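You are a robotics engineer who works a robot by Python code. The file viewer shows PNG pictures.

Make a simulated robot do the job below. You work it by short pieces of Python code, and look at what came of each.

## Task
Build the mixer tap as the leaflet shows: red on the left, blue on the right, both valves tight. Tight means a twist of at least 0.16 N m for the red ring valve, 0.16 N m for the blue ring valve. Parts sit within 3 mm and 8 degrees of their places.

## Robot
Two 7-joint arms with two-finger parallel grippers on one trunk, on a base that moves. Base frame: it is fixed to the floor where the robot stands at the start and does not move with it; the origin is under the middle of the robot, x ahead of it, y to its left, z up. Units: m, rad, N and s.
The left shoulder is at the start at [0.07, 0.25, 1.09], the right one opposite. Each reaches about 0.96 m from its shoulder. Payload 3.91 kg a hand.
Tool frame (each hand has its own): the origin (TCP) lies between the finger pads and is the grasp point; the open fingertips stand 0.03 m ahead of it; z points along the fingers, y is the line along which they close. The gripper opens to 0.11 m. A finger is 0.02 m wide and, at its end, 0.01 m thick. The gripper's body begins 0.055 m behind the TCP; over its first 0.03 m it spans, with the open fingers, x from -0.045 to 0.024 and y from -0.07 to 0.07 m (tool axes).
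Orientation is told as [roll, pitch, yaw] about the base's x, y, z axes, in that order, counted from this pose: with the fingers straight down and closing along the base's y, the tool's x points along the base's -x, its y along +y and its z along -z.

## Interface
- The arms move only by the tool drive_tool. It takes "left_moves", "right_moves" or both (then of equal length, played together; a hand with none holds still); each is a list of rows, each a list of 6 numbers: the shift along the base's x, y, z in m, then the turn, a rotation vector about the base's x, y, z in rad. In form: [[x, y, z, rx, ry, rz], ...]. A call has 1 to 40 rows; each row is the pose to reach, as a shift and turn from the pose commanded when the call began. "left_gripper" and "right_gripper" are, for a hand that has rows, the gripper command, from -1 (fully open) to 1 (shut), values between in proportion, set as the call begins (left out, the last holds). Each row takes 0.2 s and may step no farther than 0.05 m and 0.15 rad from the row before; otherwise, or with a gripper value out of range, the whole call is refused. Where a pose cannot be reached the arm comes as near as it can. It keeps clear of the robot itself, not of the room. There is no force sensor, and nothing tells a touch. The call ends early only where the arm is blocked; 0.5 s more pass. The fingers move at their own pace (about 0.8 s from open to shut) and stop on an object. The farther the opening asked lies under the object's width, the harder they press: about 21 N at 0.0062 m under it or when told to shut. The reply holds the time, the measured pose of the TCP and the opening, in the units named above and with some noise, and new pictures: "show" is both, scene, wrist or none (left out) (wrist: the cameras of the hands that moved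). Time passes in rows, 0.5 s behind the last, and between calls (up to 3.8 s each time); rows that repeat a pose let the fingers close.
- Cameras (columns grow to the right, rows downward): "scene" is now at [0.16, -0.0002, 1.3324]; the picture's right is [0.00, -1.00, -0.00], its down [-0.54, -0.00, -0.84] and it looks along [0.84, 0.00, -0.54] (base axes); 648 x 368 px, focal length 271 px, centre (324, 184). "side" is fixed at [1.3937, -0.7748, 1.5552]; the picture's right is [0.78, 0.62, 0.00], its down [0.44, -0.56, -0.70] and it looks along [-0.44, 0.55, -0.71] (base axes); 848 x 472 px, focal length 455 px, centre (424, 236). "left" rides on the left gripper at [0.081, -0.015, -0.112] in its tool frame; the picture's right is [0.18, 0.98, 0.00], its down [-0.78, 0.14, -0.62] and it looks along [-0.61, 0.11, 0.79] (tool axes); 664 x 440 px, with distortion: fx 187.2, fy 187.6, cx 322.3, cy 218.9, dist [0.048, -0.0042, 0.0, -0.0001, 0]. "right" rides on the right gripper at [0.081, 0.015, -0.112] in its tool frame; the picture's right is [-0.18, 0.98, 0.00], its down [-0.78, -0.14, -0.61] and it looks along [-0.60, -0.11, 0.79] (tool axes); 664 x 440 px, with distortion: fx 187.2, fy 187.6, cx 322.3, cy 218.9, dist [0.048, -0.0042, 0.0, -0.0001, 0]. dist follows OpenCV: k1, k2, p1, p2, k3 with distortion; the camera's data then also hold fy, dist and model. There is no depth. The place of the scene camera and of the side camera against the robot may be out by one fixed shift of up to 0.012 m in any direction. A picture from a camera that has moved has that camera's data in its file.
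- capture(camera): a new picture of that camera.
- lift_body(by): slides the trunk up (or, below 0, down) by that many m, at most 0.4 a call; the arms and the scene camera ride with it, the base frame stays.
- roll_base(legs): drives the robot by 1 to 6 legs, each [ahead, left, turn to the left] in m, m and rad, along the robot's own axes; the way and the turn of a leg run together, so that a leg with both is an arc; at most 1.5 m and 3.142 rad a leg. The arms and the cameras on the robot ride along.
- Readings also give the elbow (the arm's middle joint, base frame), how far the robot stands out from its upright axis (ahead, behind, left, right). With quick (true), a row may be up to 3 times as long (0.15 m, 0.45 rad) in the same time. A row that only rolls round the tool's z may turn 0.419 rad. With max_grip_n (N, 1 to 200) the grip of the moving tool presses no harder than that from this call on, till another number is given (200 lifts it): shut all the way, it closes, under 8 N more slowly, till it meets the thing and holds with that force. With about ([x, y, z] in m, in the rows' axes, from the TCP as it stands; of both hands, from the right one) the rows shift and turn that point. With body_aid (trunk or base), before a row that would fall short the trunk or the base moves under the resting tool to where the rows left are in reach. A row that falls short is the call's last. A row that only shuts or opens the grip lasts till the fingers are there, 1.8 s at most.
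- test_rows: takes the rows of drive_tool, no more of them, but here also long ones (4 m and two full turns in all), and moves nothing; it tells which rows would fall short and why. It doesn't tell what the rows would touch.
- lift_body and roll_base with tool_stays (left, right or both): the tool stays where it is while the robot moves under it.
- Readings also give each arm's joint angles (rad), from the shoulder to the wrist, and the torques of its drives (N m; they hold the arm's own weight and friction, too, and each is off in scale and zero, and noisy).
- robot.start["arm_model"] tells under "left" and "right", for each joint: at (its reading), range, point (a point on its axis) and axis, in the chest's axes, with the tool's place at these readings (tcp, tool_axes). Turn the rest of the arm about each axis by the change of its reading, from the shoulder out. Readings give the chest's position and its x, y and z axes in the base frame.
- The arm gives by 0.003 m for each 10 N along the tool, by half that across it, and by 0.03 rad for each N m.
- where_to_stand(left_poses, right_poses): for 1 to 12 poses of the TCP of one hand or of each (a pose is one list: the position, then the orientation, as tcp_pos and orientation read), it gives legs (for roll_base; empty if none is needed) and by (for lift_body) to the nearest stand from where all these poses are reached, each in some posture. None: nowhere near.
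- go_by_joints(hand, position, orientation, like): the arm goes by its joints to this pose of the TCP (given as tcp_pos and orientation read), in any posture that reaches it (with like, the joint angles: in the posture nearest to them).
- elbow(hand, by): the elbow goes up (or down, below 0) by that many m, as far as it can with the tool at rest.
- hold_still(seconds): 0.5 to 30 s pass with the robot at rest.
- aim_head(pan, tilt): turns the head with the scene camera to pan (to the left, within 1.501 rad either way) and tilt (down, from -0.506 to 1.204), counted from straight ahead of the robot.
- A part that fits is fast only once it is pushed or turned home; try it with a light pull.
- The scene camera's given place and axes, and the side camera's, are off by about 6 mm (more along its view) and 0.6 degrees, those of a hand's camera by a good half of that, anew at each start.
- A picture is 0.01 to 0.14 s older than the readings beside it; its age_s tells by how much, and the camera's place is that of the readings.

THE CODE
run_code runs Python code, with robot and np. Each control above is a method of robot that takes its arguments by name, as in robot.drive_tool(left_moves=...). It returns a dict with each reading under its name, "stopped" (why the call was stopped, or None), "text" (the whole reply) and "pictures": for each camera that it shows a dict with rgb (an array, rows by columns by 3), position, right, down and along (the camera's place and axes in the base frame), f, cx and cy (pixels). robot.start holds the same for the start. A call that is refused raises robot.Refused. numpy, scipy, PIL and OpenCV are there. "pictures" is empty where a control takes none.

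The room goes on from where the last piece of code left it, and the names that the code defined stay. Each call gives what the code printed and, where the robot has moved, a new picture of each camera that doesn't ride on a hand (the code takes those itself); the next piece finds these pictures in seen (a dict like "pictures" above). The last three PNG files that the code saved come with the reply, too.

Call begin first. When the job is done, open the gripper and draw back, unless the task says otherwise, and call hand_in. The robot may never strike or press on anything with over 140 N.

Request:
begin()

```text
The code runs in /workdir/runs/start0.
clock: 0.0
left_tcp_pos: [0.549, 0.1922, 1.1414]
left_orientation: [0.0, 0.0, 0.001]
left_gripper_width: 0.1101
left_joint angles: [1.805, 0.672, -1.236, 1.71, -1.302, 2.011, -2.012]
left_joint torques: [22.64, -0.57, 7.54, -2.56, 0.14, 0.1, 0.17]
left_elbow: [0.3848, 0.4849, 1.1722]
right_tcp_pos: [0.4787, -0.6314, 1.1298]
right_orientation: [0.0, 0.001, 0.0]
right_gripper_width: 0.1098
right_joint angles: [1.92, 0.007, 1.361, 1.459, 1.241, 1.803, 1.6]
right_joint torques: [22.7, -2.63, -9.52, -4.05, 0.01, 0.17, 0.02]
right_elbow: [0.4464, -0.2733, 1.231]
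trunk travel left (down, up): [-0.525, 0.415]
robot x, y, heading: [-0.0023, -0.0033, 0.006]
stands out: [0.602, 0.29, 0.565, 0.7]
chest position: [0.0047, -0.0006, 1.0903]
chest axes: [[1.0, 0.0, -0.0042], [0.0, 1.0, 0.0002], [0.0042, -0.0002, 1.0]]
head pan, tilt: [0.002, 0.565]
at 0 s; pictures: scene, side
```

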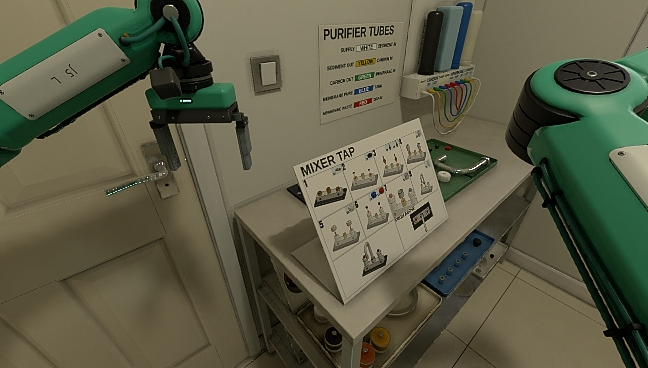

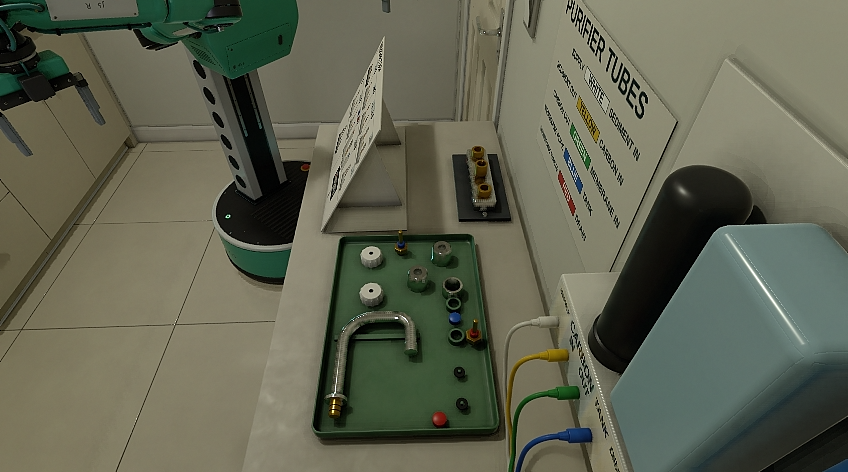

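```python
import numpy as np, cv2
from PIL import Image
s=robot.start
for k,v in s.items():
    if k!='pictures': print(k, v)
for k,p in s['pictures'].items():
    print(k,{a:b for a,b in p.items() if a!='rgb'})
def save(img,name,box=None,scale=1):
    im=Image.fromarray(np.asarray(img).astype(np.uint8))
    if box: im=im.crop(box)
    if scale!=1: im=im.resize((int(im.width*scale),int(im.height*scale)),Image.BICUBIC)
    im.save(name)
save(s['pictures']['scene']['rgb'],'a.png',(280,110,500,310),5)
save(s['pictures']['side']['rgb'],'b.png',(300,130,540,450),4)
```

```text
stopped None
text clock: 0.0
left_tcp_pos: [0.549, 0.1922, 1.1414]
left_orientation: [0.0, 0.0, 0.001]
left_gripper_width: 0.1101
left_joint angles: [1.805, 0.672, -1.236, 1.71, -1.302, 2.011, -2.012]
left_joint torques: [22.64, -0.57, 7.54, -2.56, 0.14, 0.1, 0.17]
left_elbow: [0.3848, 0.4849, 1.1722]
right_tcp_pos: [0.4787, -0.6314, 1.1298]
right_orientation: [0.0, 0.001, 0.0]
right_gripper_width: 0.1098
right_joint angles: [1.92, 0.007, 1.361, 1.459, 1.241, 1.803, 1.6]
right_joint torques: [22.7, -2.63, -9.52, -4.05, 0.01, 0.17, 0.02]
right_elbow: [0.4464, -0.2733, 1.231]
trunk travel left (down, up): [-0.525, 0.415]
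robot x, y, heading: [-0.0023, -0.0033, 0.006]
stands out: [0.602, 0.29, 0.565, 0.7]
chest position: [0.0047, -0.0006, 1.0903]
chest axes: [[1.0, 0.0, -0.0042], [0.0, 1.0, 0.0002], [0.0042, -0.0002, 1.0]]
head pan, tilt: [0.002, 0.565]
clock 0.0
left_tcp_pos [0.549, 0.1922, 1.1414]
left_orientation [0.0, 0.0, 0.001]
left_gripper_width 0.1101
left_joint angles [1.805, 0.672, -1.236, 1.71, -1.302, 2.011, -2.012]
left_joint torques [22.64, -0.57, 7.54, -2.56, 0.14, 0.1, 0.17]
left_elbow [0.3848, 0.4849, 1.1722]
right_tcp_pos [0.4787, -0.6314, 1.1298]
right_orientation [0.0, 0.001, 0.0]
right_gripper_width 0.1098
right_joint angles [1.92, 0.007, 1.361, 1.459, 1.241, 1.803, 1.6]
right_joint torques [22.7, -2.63, -9.52, -4.05, 0.01, 0.17, 0.02]
right_elbow [0.4464, -0.2733, 1.231]
trunk travel left (down, up) [-0.525, 0.415]
robot x, y, heading [-0.0023, -0.0033, 0.006]
stands out [0.602, 0.29, 0.565, 0.7]
chest position [0.0047, -0.0006, 1.0903]
chest axes [[1.0, 0.0, -0.0042], [0.0, 1.0, 0.0002], [0.0042, -0.0002, 1.0]]
head pan, tilt [0.002, 0.565]
arm_model {'left': {'at': [1.80537, 0.67143, -1.23517, 1.70972, -1.30219, 2.01079, -2.01184], 'range': [[-1.15192, 2.96706], [-0.40143, 2.56563], [-2.56563, 2.56563], [0.03491, 2.51327], [-2.86234, 2.86234], [-2.00713, 2.00713], [-3.00197, 3.00197]], 'point': [[0.0655, 0.1747, 0.0006], [0.0655, 0.2503, 0.0005], [0.1568, 0.3249, 0.0227], [0.3796, 0.4843, 0.0837], [0.4414, 0.3977, 0.1395], [0.5377, 0.1919, 0.2474], [0.5381, 0.1919, 0.1924]], 'axis': [[0.0, -1.0, 0.0002], [-0.2364, 0.0002, 0.9716], [-0.7608, -0.6221, -0.185], [0.4224, -0.2581, -0.8689], [-0.3827, 0.8182, -0.4291], [0.9043, 0.4269, 0.0074], [-0.0081, -0.0001, 1.0]], 'slides': [False, False, False, False, False, False, False], 'tcp': [0.5392, 0.1919, 0.0574], 'tool_axes':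 [[-1.0, 0.0, -0.0081], [0.0, 1.0, 0.0001], [0.0081, 0.0001, -1.0]]}, 'right': {'at': [1.91969, 0.00646, 1.36066, 1.45857, 1.24128, 1.8038, 1.60099], 'range': [[-1.15192, 2.96706], [-0.40143, 2.56563], [-2.56563, 2.56563], [0.03491, 2.51327], [-2.86234, 2.86234], [-2.00713, 2.00713], [-3.00197, 3.00197]], 'point': [[0.0655, -0.1741, 0.0006], [0.0655, -0.2497, 0.0007], [0.1781, -0.2505, 0.0422], [0.4392, -0.2718, 0.1429], [0.4613, -0.3849, 0.1767], [0.4682, -0.6296, 0.2349], [0.4686, -0.6296, 0.1799]], 'axis': [[0.0, -1.0, 0.0002], [0.3458, -0.0002, -0.9383], [0.9383, -0.0063, 0.3458], [0.3369, -0.2088, -0.9181], [0.0275, -0.9725, 0.2313], [0.9995, 0.03, 0.0075], [0.0075, -0.0002, -1.0]], 'slides': [False, False, False, False, False, False, False], 'tcp': [0.4696, -0.6296, 0.0449], 'tool_axes': [[-1.0, 0.0001, -0.0075], [0.0001, 1.0, -0.0002], [0.0075, -0.0002, -1.0]]}}
scene {'position': array([ 1.6000e-01, -2.0000e-04,  1.3324e+00]), 'right': array([ 1.2e-03, -1.0e+00, -2.0e-04]), 'down': array([-5.389e-01, -5.000e-04, -8.424e-01]), 'along': array([ 0.8424,  0.0012, -0.5389]), 'f': 270.7, 'cx': 324.0, 'cy': 184.0, 'age_s': 0.121}
right {'position': array([ 0.3991, -0.6154,  1.2418]), 'right': array([1.791e-01, 9.838e-01, 3.000e-04]), 'down': array([ 0.7763, -0.1415,  0.6143]), 'along': array([ 0.6044, -0.1098, -0.7891]), 'f': 187.2, 'cx': 322.3, 'cy': 218.9, 'fy': 187.6, 'dist': array([ 0.048 , -0.0042,  0.    , -0.0001,  0.    ]), 'model': 'radial', 'age_s': 0.109}
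left {'position': array([0.4666, 0.177 , 1.2542]), 'right': array([-0.1773,  0.9842,  0.0011]), 'down': array([0.7764, 0.1392, 0.6146]), 'along': array([ 0.6047,  0.1099, -0.7889]), 'f': 187.2, 'cx': 322.3, 'cy': 218.9, 'fy': 187.6, 'dist': array([ 0.048 , -0.0042,  0.    , -0.0001,  0.    ]), 'model': 'radial', 'age_s': 0.106}
side {'position': array([ 1.3937, -0.7748,  1.5552]), 'right': array([0.7839, 0.6209, 0.    ]), 'down': array([ 0.4417, -0.5576, -0.7028]), 'along': array([-0.4364,  0.5509, -0.7114]), 'f': 455.2, 'cx': 424.0, 'cy': 236.0, 'age_s': 0.105}
at 0 s; pictures: a.png, b.png
```

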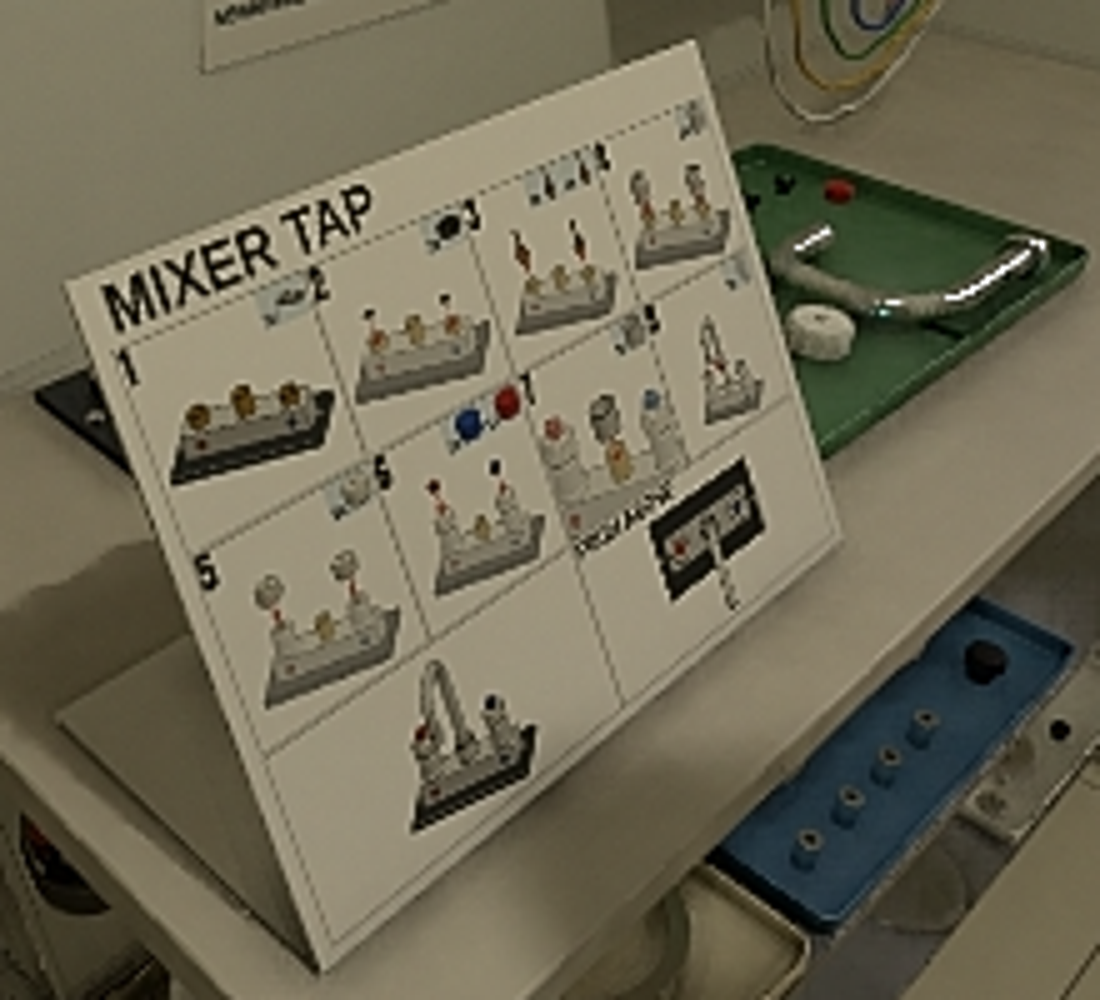

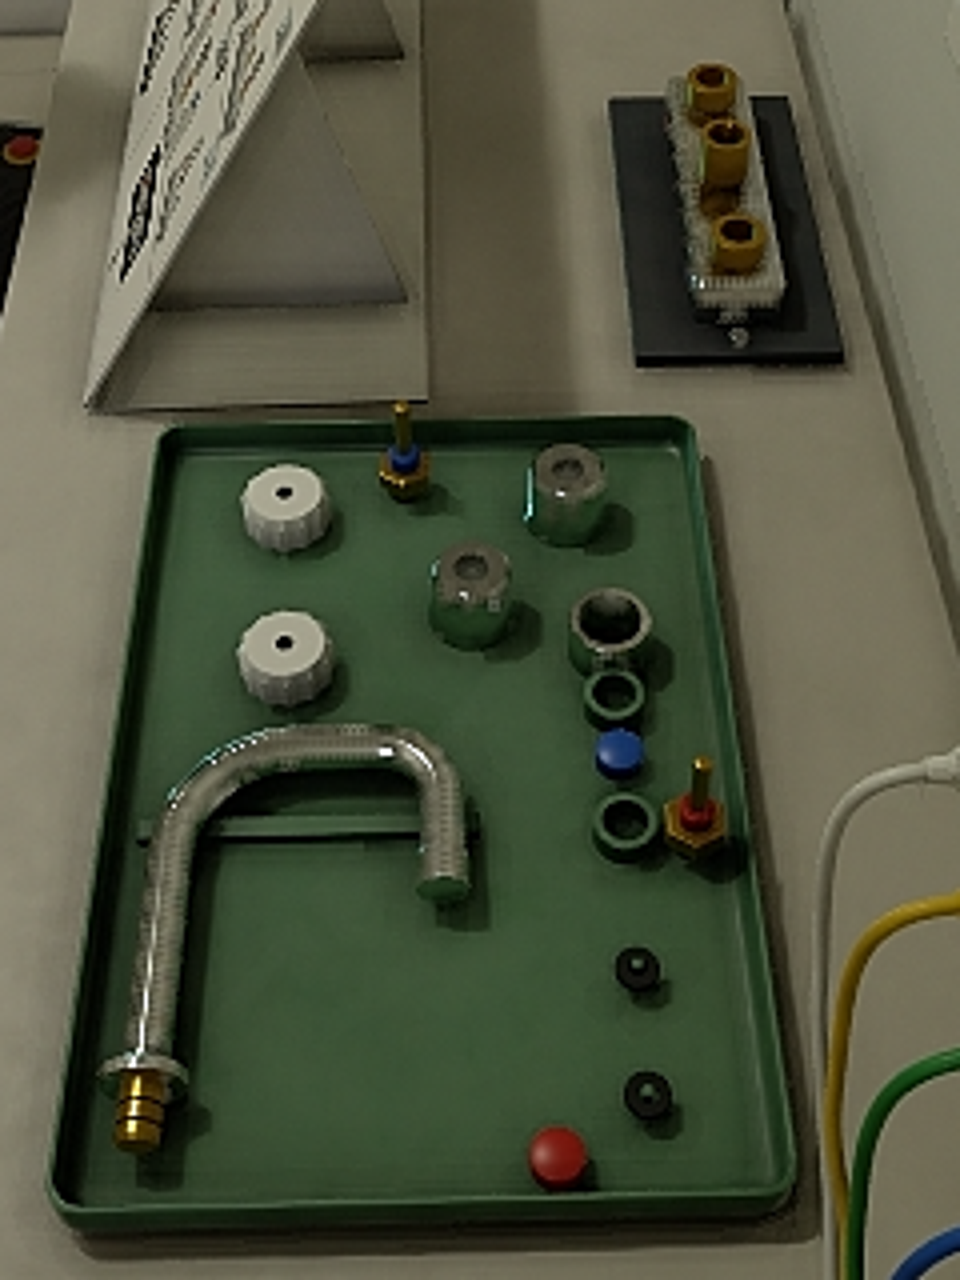

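```python
from scipy.spatial.transform import Rotation as Rot
np.set_printoptions(precision=4,suppress=True,linewidth=160)
def ray(p,u,v):
    if 'dist' in p:
        K=np.array([[p['f'],0,p['cx']],[0,p['fy'],p['cy']],[0,0,1]])
        x,y=cv2.undistortPoints(np.array([[[u,v]]],float),K,np.array(p['dist'],float))[0,0]
    else:
        x=(u-p['cx'])/p['f'];y=(v-p['cy'])/p['f']
    d=np.array(p['along'])+x*np.array(p['right'])+y*np.array(p['down'])
    return np.array(p['position']),d/np.linalg.norm(d)
def onz(p,u,v,z):
    o,d=ray(p,u,v);return o+d*(z-o[2])/d[2]
def tri(obs):
    A=np.zeros((3,3));b=np.zeros(3);rs=[]
    for p,u,v in obs:
        o,d=ray(p,u,v);M=np.eye(3)-np.outer(d,d);A+=M;b+=M@o;rs.append((o,M))
    X=np.linalg.solve(A,b)
    return X,[float(np.linalg.norm(M@(X-o))) for o,M in rs]
def proj(p,X):
    X=np.atleast_2d(X)-np.array(p['position'])
    z=X@np.array(p['along']);x=X@np.array(p['right'])/z;y=X@np.array(p['down'])/z
    if 'dist' in p:
        k1,k2,p1,p2,k3=p['dist'];r2=x*x+y*y;s=1+k1*r2+k2*r2**2+k3*r2**3
        x,y=x*s+2*p1*x*y+p2*(r2+2*x*x),y*s+p1*(r2+2*y*y)+2*p2*x*y
        return np.squeeze(np.c_[p['f']*x+p['cx'],p['fy']*y+p['cy']])
    return np.squeeze(np.c_[p['f']*x+p['cx'],p['f']*y+p['cy']])
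sc=s['pictures']['scene'];sd=s['pictures']['side']
print('red cap',tri([(sc,280+838/5,110+191/5),(sd,300+557/4,130+1155/4)]))
print('handle',tri([(sc,280+822/5,110+318/5),(sd,300+285/4,130+643/4)]))
print('leaflet top R',tri([(sc,280+695/5,110+40/5),(sd,381,130)]))
print('leaflet bot R',tri([(sc,280+843/5,110+540/5),(sd,322,231)]))
print('leaflet top L',tri([(sc,280+66/5,110+284/5),(sd,384,37)]))
print('table corner back left',tri([(sc,234,210),(sd,495,122)]))
print('table corner front left',tri([(sc,354,339),(sd,319,123)]))
save(s['pictures']['left']['rgb'],'a.png',None,2)
save(s['pictures']['right']['rgb'],'b.png',None,2)
```

```text
red cap (array([ 1.2237, -0.5262,  0.8363]), [0.00341471487912442, 0.003414714879124592])
handle (array([ 0.9755, -0.4155,  0.8554]), [0.0031368623118379455, 0.0031368623118380834])
leaflet top R (array([ 0.8735, -0.2523,  1.0905]), [0.004164234826499269, 0.004164234826499146])
leaflet bot R (array([ 0.7603, -0.3508,  0.8351]), [0.004221635147004749, 0.004221635147004754])
leaflet top L (array([0.6002, 0.0609, 1.0932]), [0.00535555664699398, 0.005355556646993928])
table corner back left (array([0.8175, 0.2823, 0.8256]), [0.009433960853526642, 0.009433960853526765])
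table corner front left (array([ 0.4213, -0.0497,  0.8378]), [0.004488727638579277, 0.004488727638579229])
at 0 s; pictures: a.png, b.png
```

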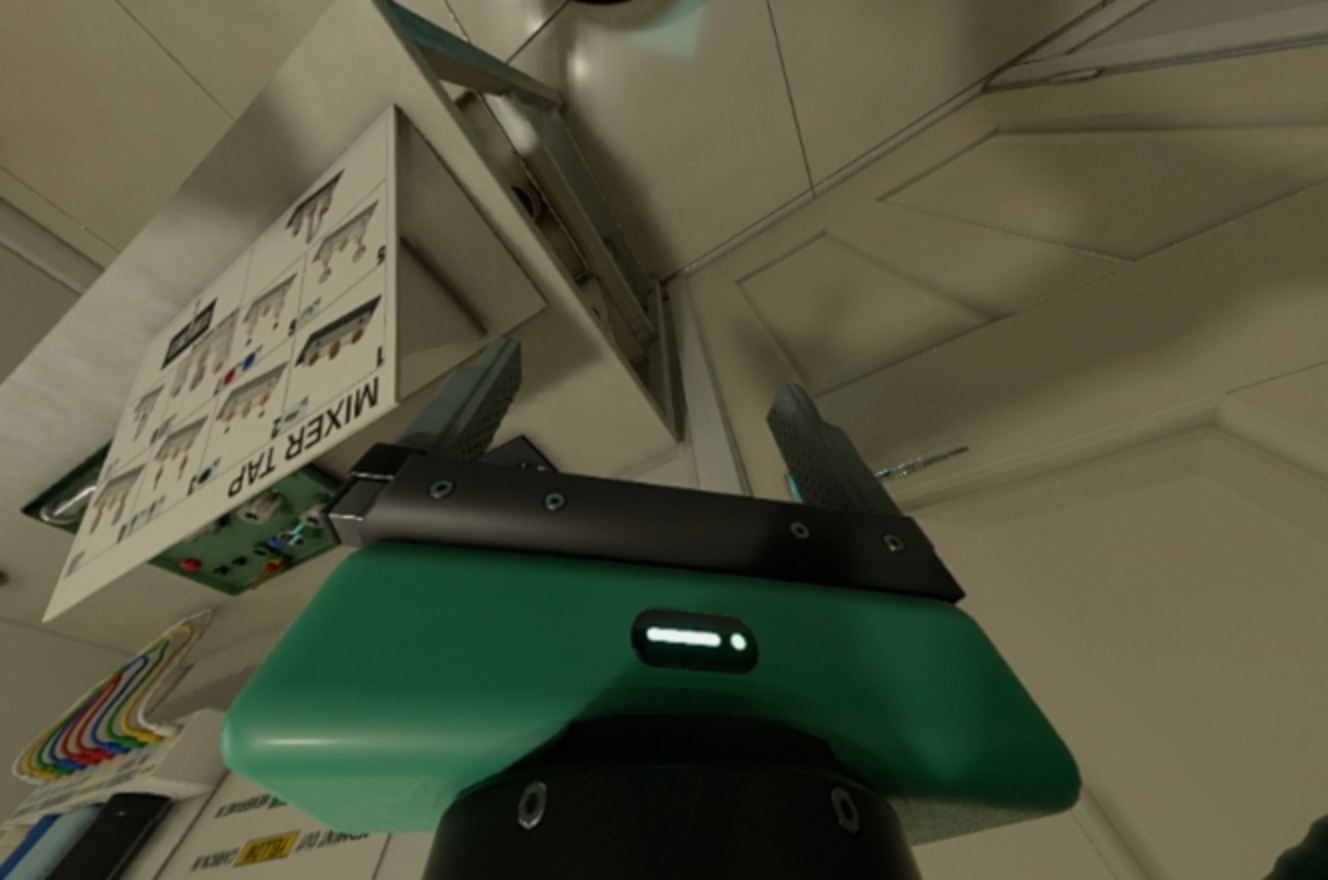

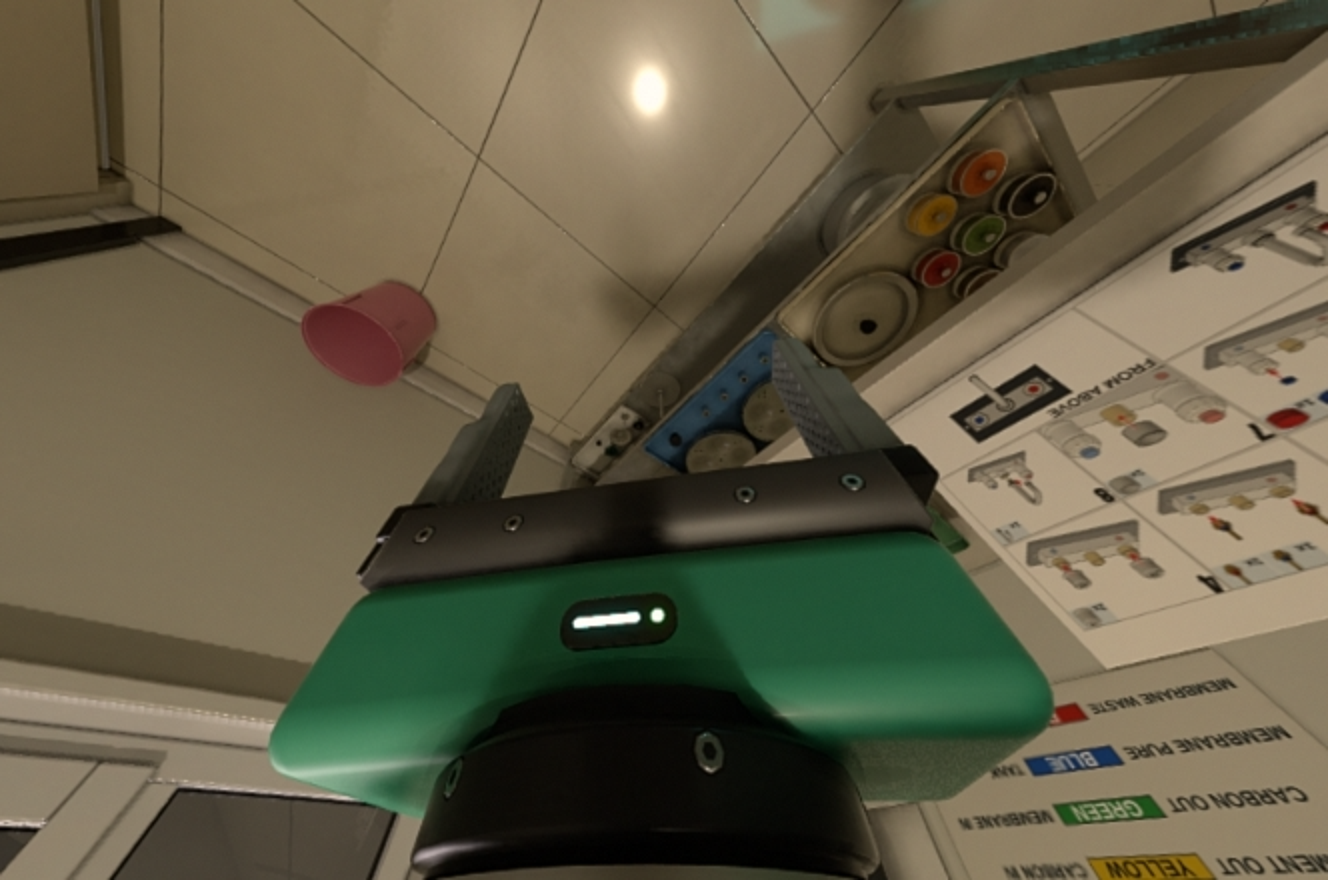

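```python
Z=0.826
pts={'front edge a':(319,123),'front edge b':(240,471),'back a':(495,122),'back b':(543,300),
'trayNW':(340,236),'trayNE':(473,236),'traySE':(499,435),'traySW':(313,440),
'plate1':(452.5,154),'plate2':(497,154),'plate3':(511,221),'plate4':(459,221.5),
'leaf base R back':(407,230),'leaf base R front':(322,232),'leaf base L back':(405,127)}
for k,(u,v) in pts.items(): print(k,onz(sd,u,v,Z))
a=onz(sd,319,123,Z);b=onz(sd,240,471,Z);print(np.degrees(np.arctan2(*(b-a)[[1,0]])))
a=onz(sd,495,122,Z);b=onz(sd,543,300,Z);print(np.degrees(np.arctan2(*(b-a)[[1,0]])))
a=onz(sd,452.5,154,Z);b=onz(sd,459,221.5,Z);print(np.degrees(np.arctan2(*(b-a)[[1,0]])))
r=robot.aim_head(pan=-0.9,tilt=0.6)
save(r['pictures']['scene']['rgb'],'a.png',None,2)
r=robot.aim_head(pan=1.0,tilt=0.6)
save(r['pictures']['scene']['rgb'],'b.png',None,2)
r=robot.aim_head(pan=-1.5,tilt=0.9)
save(r['pictures']['scene']['rgb'],'c.png',None,2)
```

```text
front edge a [ 0.4066 -0.0332  0.826 ]
front edge b [ 1.0372 -0.7666  0.826 ]
back a [0.8152 0.2976 0.826 ]
back b [ 1.2413 -0.2035  0.826 ]
trayNW [ 0.7981 -0.3276  0.826 ]
trayNE [ 1.0329 -0.1416  0.826 ]
traySE [ 1.312  -0.4817  0.826 ]
traySW [ 1.0885 -0.6685  0.826 ]
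plate1 [0.8115 0.0859 0.826 ]
plate2 [0.9071 0.1615 0.826 ]
plate3 [ 1.0746 -0.0459  0.826 ]
plate4 [ 0.9807 -0.1224  0.826 ]
leaf base R back [ 0.904  -0.2191  0.826 ]
leaf base R front [ 0.7568 -0.344   0.826 ]
leaf base L back [0.6218 0.1093 0.826 ]
-49.31203273374781
-49.62484889669866
-50.910058489927195
at 7 s; pictures: scene, side, a.png, b.png, c.png
```

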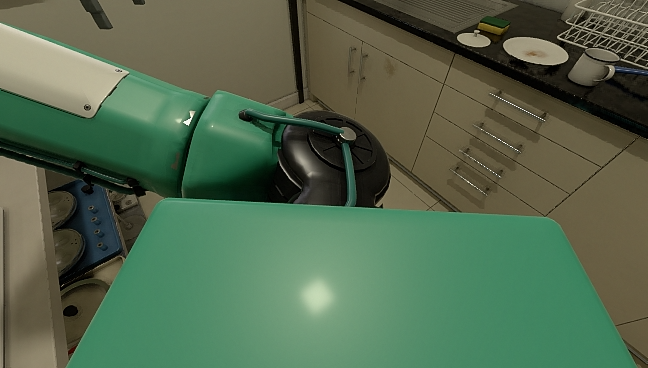

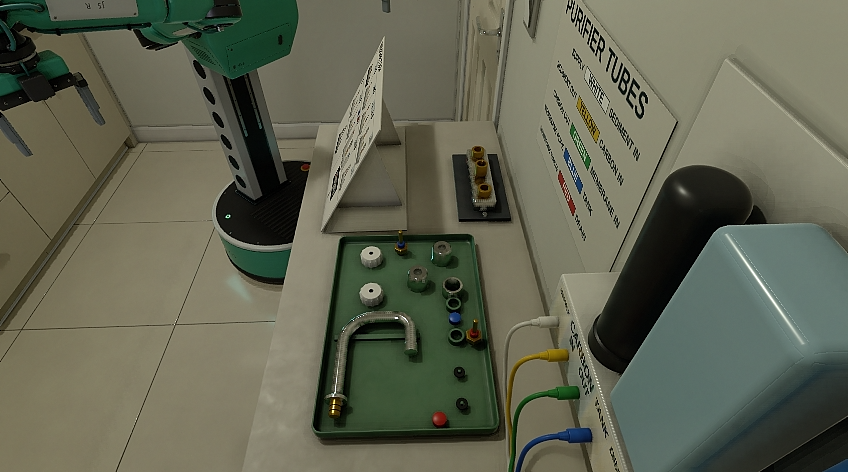

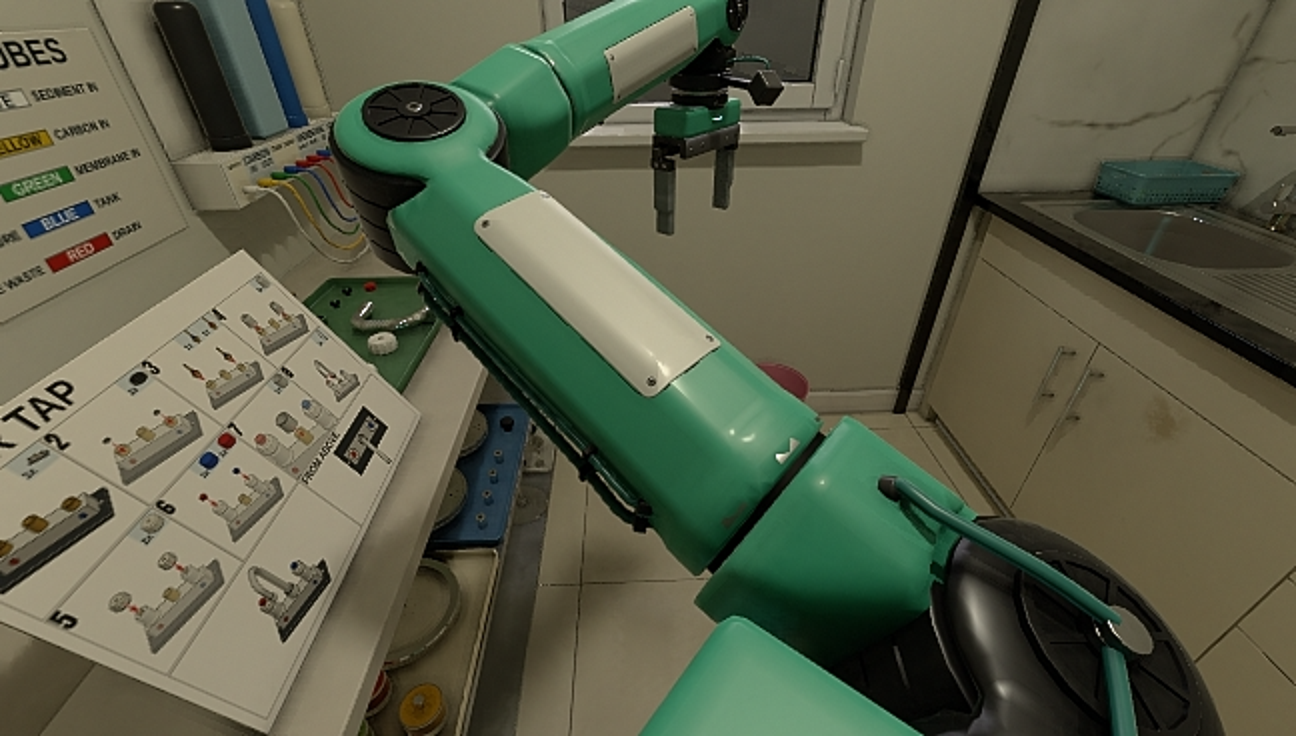

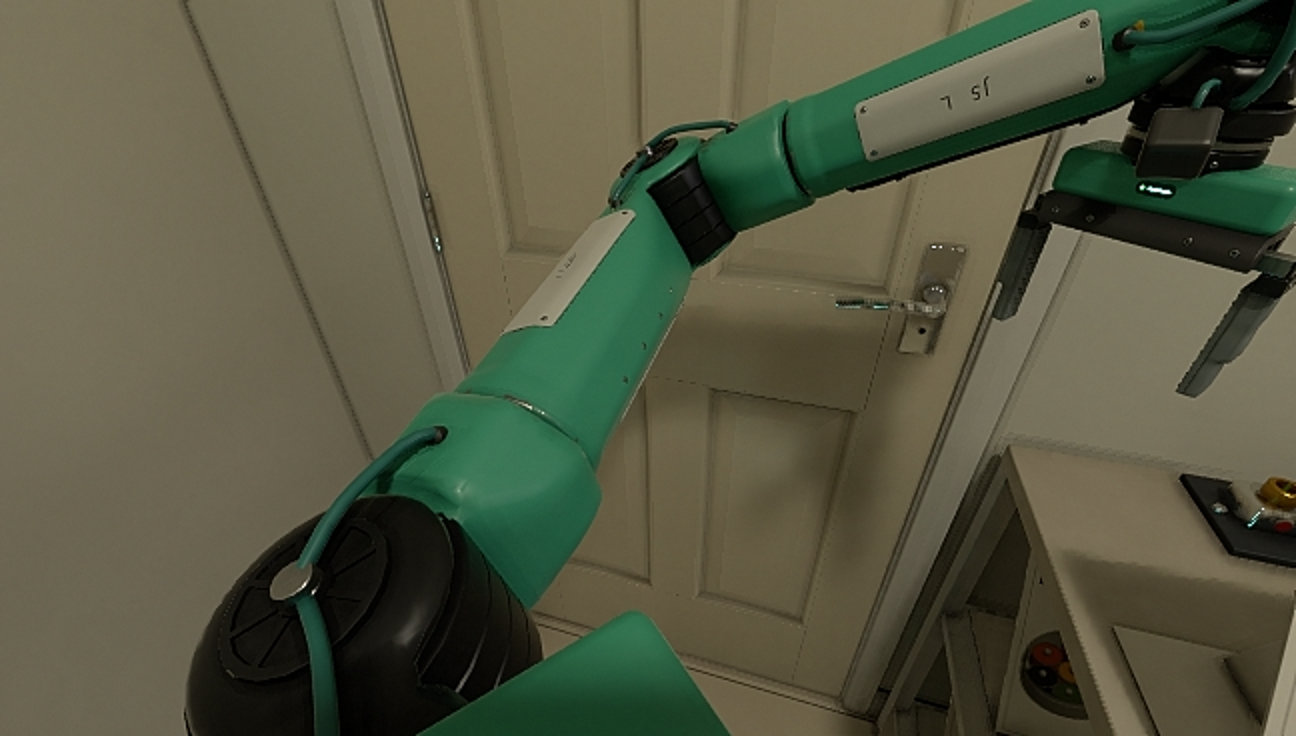

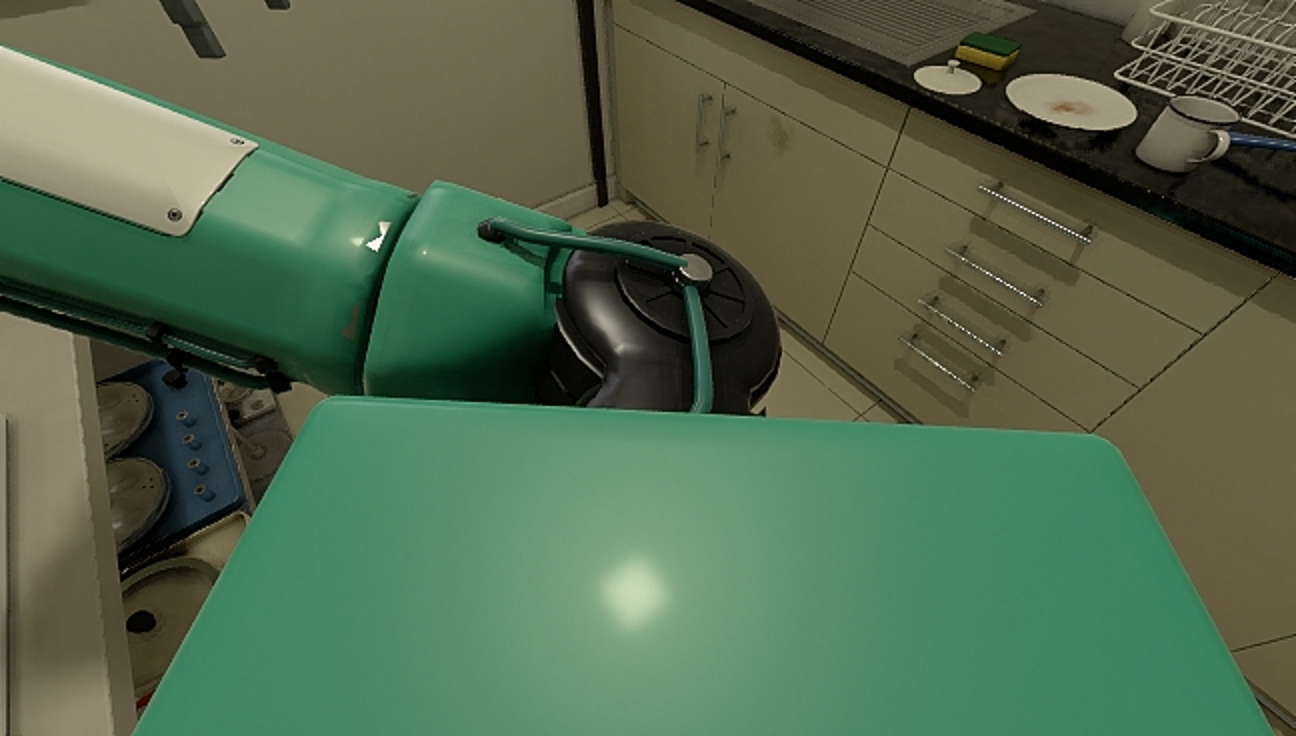

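```python
TH=np.radians(40.5)
RT=Rot.from_euler('z',TH).as_matrix()   # table frame -> base
def W(p): return RT@np.asarray(p,float)
def T(p): return RT.T@np.asarray(p,float)
print('cabinet foot',T(onz(sd,138,146,0)),T(onz(sd,0,330,0)))
print('purifier', T(onz(sd,561,275,1.1)),T(onz(sd,561,275,1.2)))
def brief(r):
    print('t',r['clock'],'stopped',r['stopped'])
    for h in('left','right'):
        print(h,'T',T(r[h+'_tcp_pos']),'ori',r[h+'_orientation'],'w',r[h+'_gripper_width'],'elb',T(r[h+'_elbow']),'q',r[h+'_joint angles'])
    x,y,hd=r['robot x, y, heading'];print('robot T',T([x,y,0])[:2],np.degrees(hd),'chest z',r['chest position'][2])
r=robot.aim_head(pan=0,tilt=0.7)
r=robot.lift_body(by=0.15);brief(r)
d=W([-0.10,-0.05,0])
r=robot.roll_base(legs=[[d[0],d[1],0],[0,0,TH-0.006],[0,-0.55,0]]);brief(r)
```

```text
cabinet foot [-1.0646  0.8587  0.    ] [-1.0963 -0.4231  0.    ]
purifier [ 0.748  -1.1225  1.1   ] [ 0.7059 -1.2042  1.2   ]
t 10.9 stopped None
left T [ 0.5414 -0.2114  1.292 ] ori [0.0, 0.001, 0.001] w 0.1101 elb [0.6093 0.1169 1.3202] q [1.803, 0.67, -1.23, 1.709, -1.302, 2.016, -2.011]
right T [-0.0444 -0.7895  1.2789] ori [0.0, 0.003, 0.0] w 0.1098 elb [ 0.1587 -0.4966  1.3792] q [1.918, 0.005, 1.358, 1.459, 1.241, 1.806, 1.6]
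robot T [-0.0039 -0.001 ] 0.34377467707849396 chest z 1.2368
t 16.9 stopped None
left T [ 0.4457 -0.4104  1.2925] ori [-0.002, 0.003, 0.704] w 0.1101 elb [ 0.2832 -0.1181  1.3187] q [1.803, 0.67, -1.23, 1.709, -1.302, 2.016, -2.011]
right T [ 0.3749 -1.232   1.2795] ori [-0.002, 0.002, 0.702] w 0.1098 elb [ 0.34   -0.8768  1.3798] q [1.92, 0.007, 1.358, 1.457, 1.241, 1.808, 1.6]
robot T [-0.0984 -0.6001] 40.39352455672304 chest z 1.2384
at 17 s; pictures: scene, side
```

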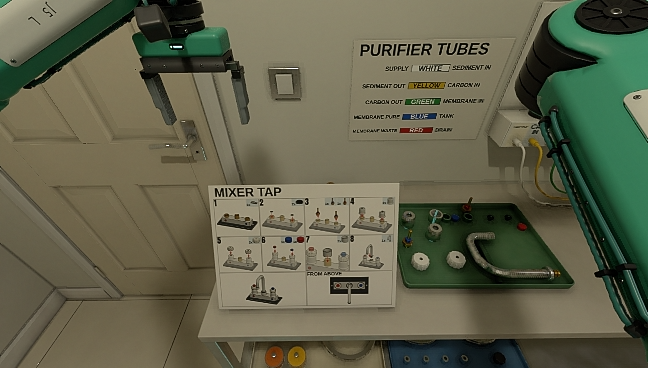

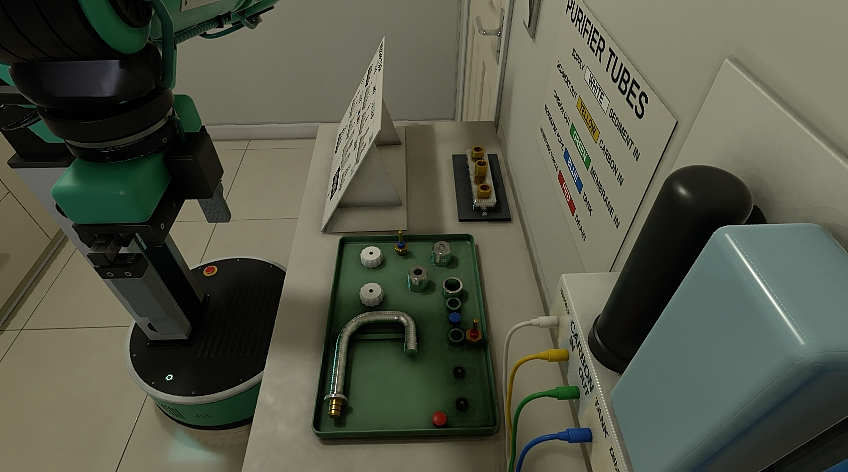

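```python
R0=np.diag([-1.,1,-1])
def RofOri(o): return Rot.from_euler('xyz',o).as_matrix()@R0
def OriOfR(R): return Rot.from_matrix(R@R0).as_euler('xyz')
def RTool(yaw=0,pitch=0,roll=0):
    # degrees, in table frame; returns tool axes in table frame
    return Rot.from_euler('xyz',np.radians([roll,pitch,yaw])).as_matrix()@R0
last={'r':r}
cmd={}
def meas(h,r=None):
    r=r or last['r']
    return T(r[h+'_tcp_pos']),RT.T@RofOri(r[h+'_orientation'])
def sync(h=None):
    for k in ([h] if h else ['left','right']): cmd[k]=meas(k)
sync()
def mkrows(h,way,step=0.04,rstep=0.12,hold=0):
    p0,Rc=cmd[h];rows=[];pp,Rp=p0,Rc
    for (p,R) in way:
        p=pp if p is None else np.asarray(p,float);R=Rp if R is None else R
        rv=Rot.from_matrix(R@Rp.T).as_rotvec()
        n=max(1,int(np.ceil(max(np.linalg.norm(p-pp)/step,np.linalg.norm(rv)/rstep)-1e-9)))
        for i in range(1,n+1):
            pi=pp+(p-pp)*i/n;Ri=Rot.from_rotvec(rv*i/n).as_matrix()@Rp
            rows.append((pi,Ri))
        pp,Rp=p,R
    rows+= [rows[-1]]*hold
    return rows
def rel(h,rows):
    p0,Rc=cmd[h]
    return [list(map(float,np.r_[W(p-p0),W(Rot.from_matrix(R@Rc.T).as_rotvec())])) for p,R in rows]
def test(h,way):
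    rows=mkrows(h,way,0.2,0.5)
    t=robot.test_rows(**{h+'_moves':rel(h,rows)});return t['text']
def go(h,way,step=0.04,rstep=0.12,hold=0,grip=None,show=None,**kw):
    rows=mkrows(h,way,step,rstep,hold)
    while rows:
        ch,rows=rows[:40],rows[40:]
        a={h+'_moves':rel(h,ch)}
        if grip is not None:a[h+'_gripper']=float(grip)
        if show and not rows:a['show']=show
        r=robot.drive_tool(**a,**kw);last['r']=r
        if r['stopped']:
            print('STOPPED',r['stopped']);sync(h);break
        cmd[h]=ch[-1]
    return r
def mv(h,p=None,R=None,**kw): return go(h,[(p,R)],**kw)
def st(h):
    r=last['r'];p,R=meas(h)
    print(h,'t',r['clock'],'p',p,'err',(p-cmd[h][0])*1000,'rpy',np.degrees(OriOfR(R)).round(2),'w',r[h+'_gripper_width'],'\n   q',r[h+'_joint angles'],'tau',r[h+'_joint torques'],'elb',T(r[h+'_elbow']),'chz',r['chest position'][2])
def camT(p):
    q=dict(p)
    for k in('position','right','down','along'): q[k]=T(p[k])
    return q
def cap(c):
    r=robot.capture(camera=c);return camT(r['pictures'][c])
sdT=camT(sd)
LT=T([0.6002,0.0609,1.0932]);RTp=T([0.8735,-0.2523,1.0905]);RB=T([0.7603,-0.3508,0.8351]);print(LT,RTp,RB)
up=RTp-RB;up/=np.linalg.norm(up);print(up)
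print(test('left',[([0.33,-0.41,1.29],None),([0.33,-0.45,1.2],RTool(0,-55)),([0.385,-0.45,1.08],None)]))
print(robot.capture(camera='left').keys())
```

```text
[ 0.4959 -0.3435  1.0932] [ 0.5004 -0.7591  1.0905] [ 0.3503 -0.7605  0.8351]
[0.5065 0.0047 0.8622]
left hand would fall short: row 3, 4 (row 3: joint 4 at its end (1 is at the shoulder); short by 0.022 m and 0.227 rad; another posture of the arm reaches the last pose; with body_aid the robot looks for a place from which the rows are in reach)
dict_keys(['stopped', 'text', 'taken', 'pictures'])
at 17 s; pictures: scene, side
```

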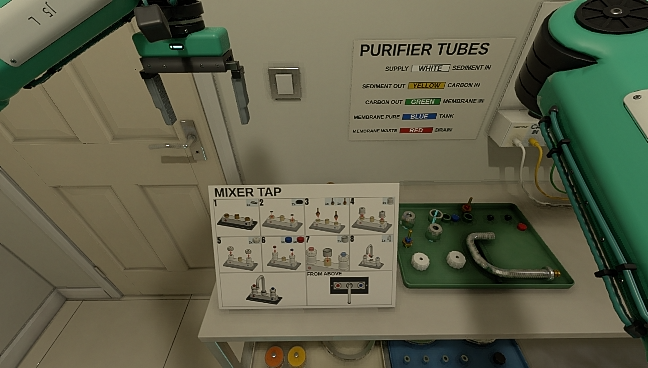

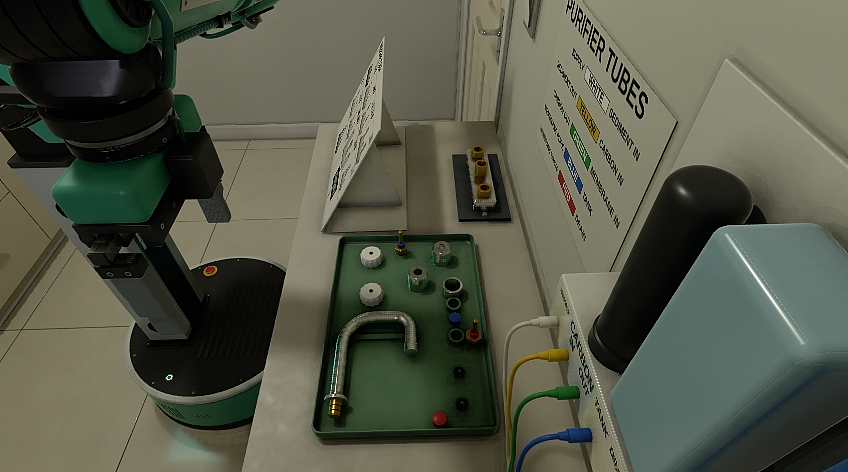

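```python
r=robot.roll_base(legs=[[-0.16,0,0]]);last['r']=r;sync();brief(r)
up=np.array([0.5065,0,0.8622]);nrm=np.array([-0.8622,0,0.5065]);L0=np.array([0.350,-0.3435,0.835])
def leafpose(u,sv,d=0.075): return L0+np.array([0,-u,0])+up*sv+nrm*d
way=[([0.33,-0.45,1.25],RTool(0,-58)),(leafpose(0.11,0.26),None),(leafpose(0.31,0.26),None),(leafpose(0.31,0.17),None),(leafpose(0.11,0.17),None)]
print(way);print(test('left',way))
```

```text
t 18.9 stopped None
left T [ 0.2857 -0.4104  1.2923] ori [-0.002, 0.003, 0.704] w 0.1101 elb [ 0.121  -0.1187  1.323 ] q [1.803, 0.67, -1.23, 1.707, -1.302, 2.016, -2.012]
right T [ 0.2122 -1.2328  1.28  ] ori [-0.002, 0.002, 0.702] w 0.1098 elb [ 0.18   -0.8752  1.3802] q [1.92, 0.007, 1.358, 1.457, 1.241, 1.806, 1.602]
robot T [-0.267  -0.6001] 40.33622877720995 chest z 1.2383
[([0.33, -0.45, 1.25], array([[-0.5299,  0.    ,  0.848 ],
       [ 0.    ,  1.    ,  0.    ],
       [-0.848 ,  0.    , -0.5299]])), (array([ 0.417 , -0.4535,  1.0972]), None), (array([ 0.417 , -0.6535,  1.0972]), None), (array([ 0.3714, -0.6535,  1.0196]), None), (array([ 0.3714, -0.4535,  1.0196]), None)]
every row is in reach
at 19 s; pictures: scene, side
```

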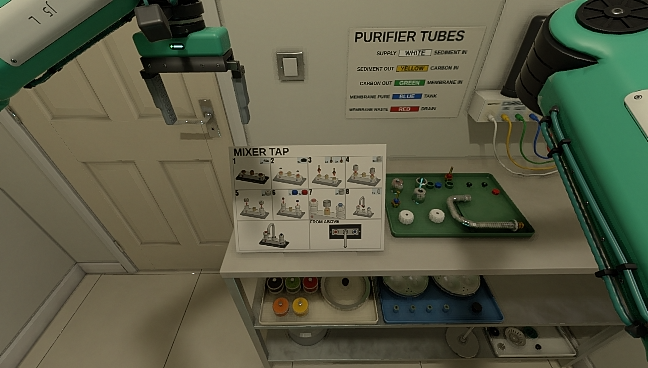

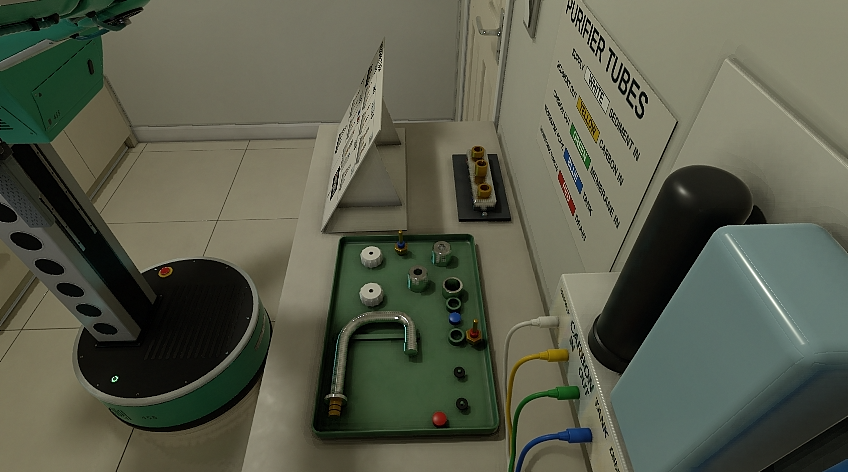

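```python
def rect(p,O,ex,ey,w,h,ppm):
    # image of plane O+ex*x+ey*y , x to right, y down
    xs,ys=np.meshgrid(np.arange(int(w*ppm))/ppm,np.arange(int(h*ppm))/ppm)
    X=np.asarray(O)+xs.reshape(-1,1)*np.asarray(ex)+ys.reshape(-1,1)*np.asarray(ey)
    uv=proj(p,X).astype(np.float32)
    return cv2.remap(np.asarray(p['rgb']).astype(np.uint8),uv[:,0].reshape(xs.shape),uv[:,1].reshape(xs.shape),cv2.INTER_CUBIC)
def leafimg(p,u0,u1,s0,s1,ppm=5500): return rect(p,leafpose(u0,s1,0),[0,-1,0],-up,u1-u0,s1-s0,ppm)
go('left',[([0.33,-0.45,1.25],RTool(0,-58)),(leafpose(0.11,0.28,0.065),None)]);st('left')
l1=cap('left')
mv('left',leafpose(0.30,0.28,0.065));l2=cap('left')
save(leafimg(l1,-0.01,0.23,0.08,0.3),'a.png');save(leafimg(l2,0.19,0.43,0.08,0.3),'b.png')
```

```text
left t 22.8 p [ 0.4334 -0.4543  1.1106] err [-2.3921 -0.8112  1.2615] rpy [  0.11 -58.16   0.07] w 0.1101 
   q [1.573, 0.691, -1.642, 1.927, -2.606, 1.258, -1.689] tau [23.63, 1.31, 9.2, 0.34, -0.56, -0.06, 0.22] elb [ 0.1267 -0.1112  1.2361] chz 1.2377
at 24 s; pictures: scene, side, a.png, b.png
```

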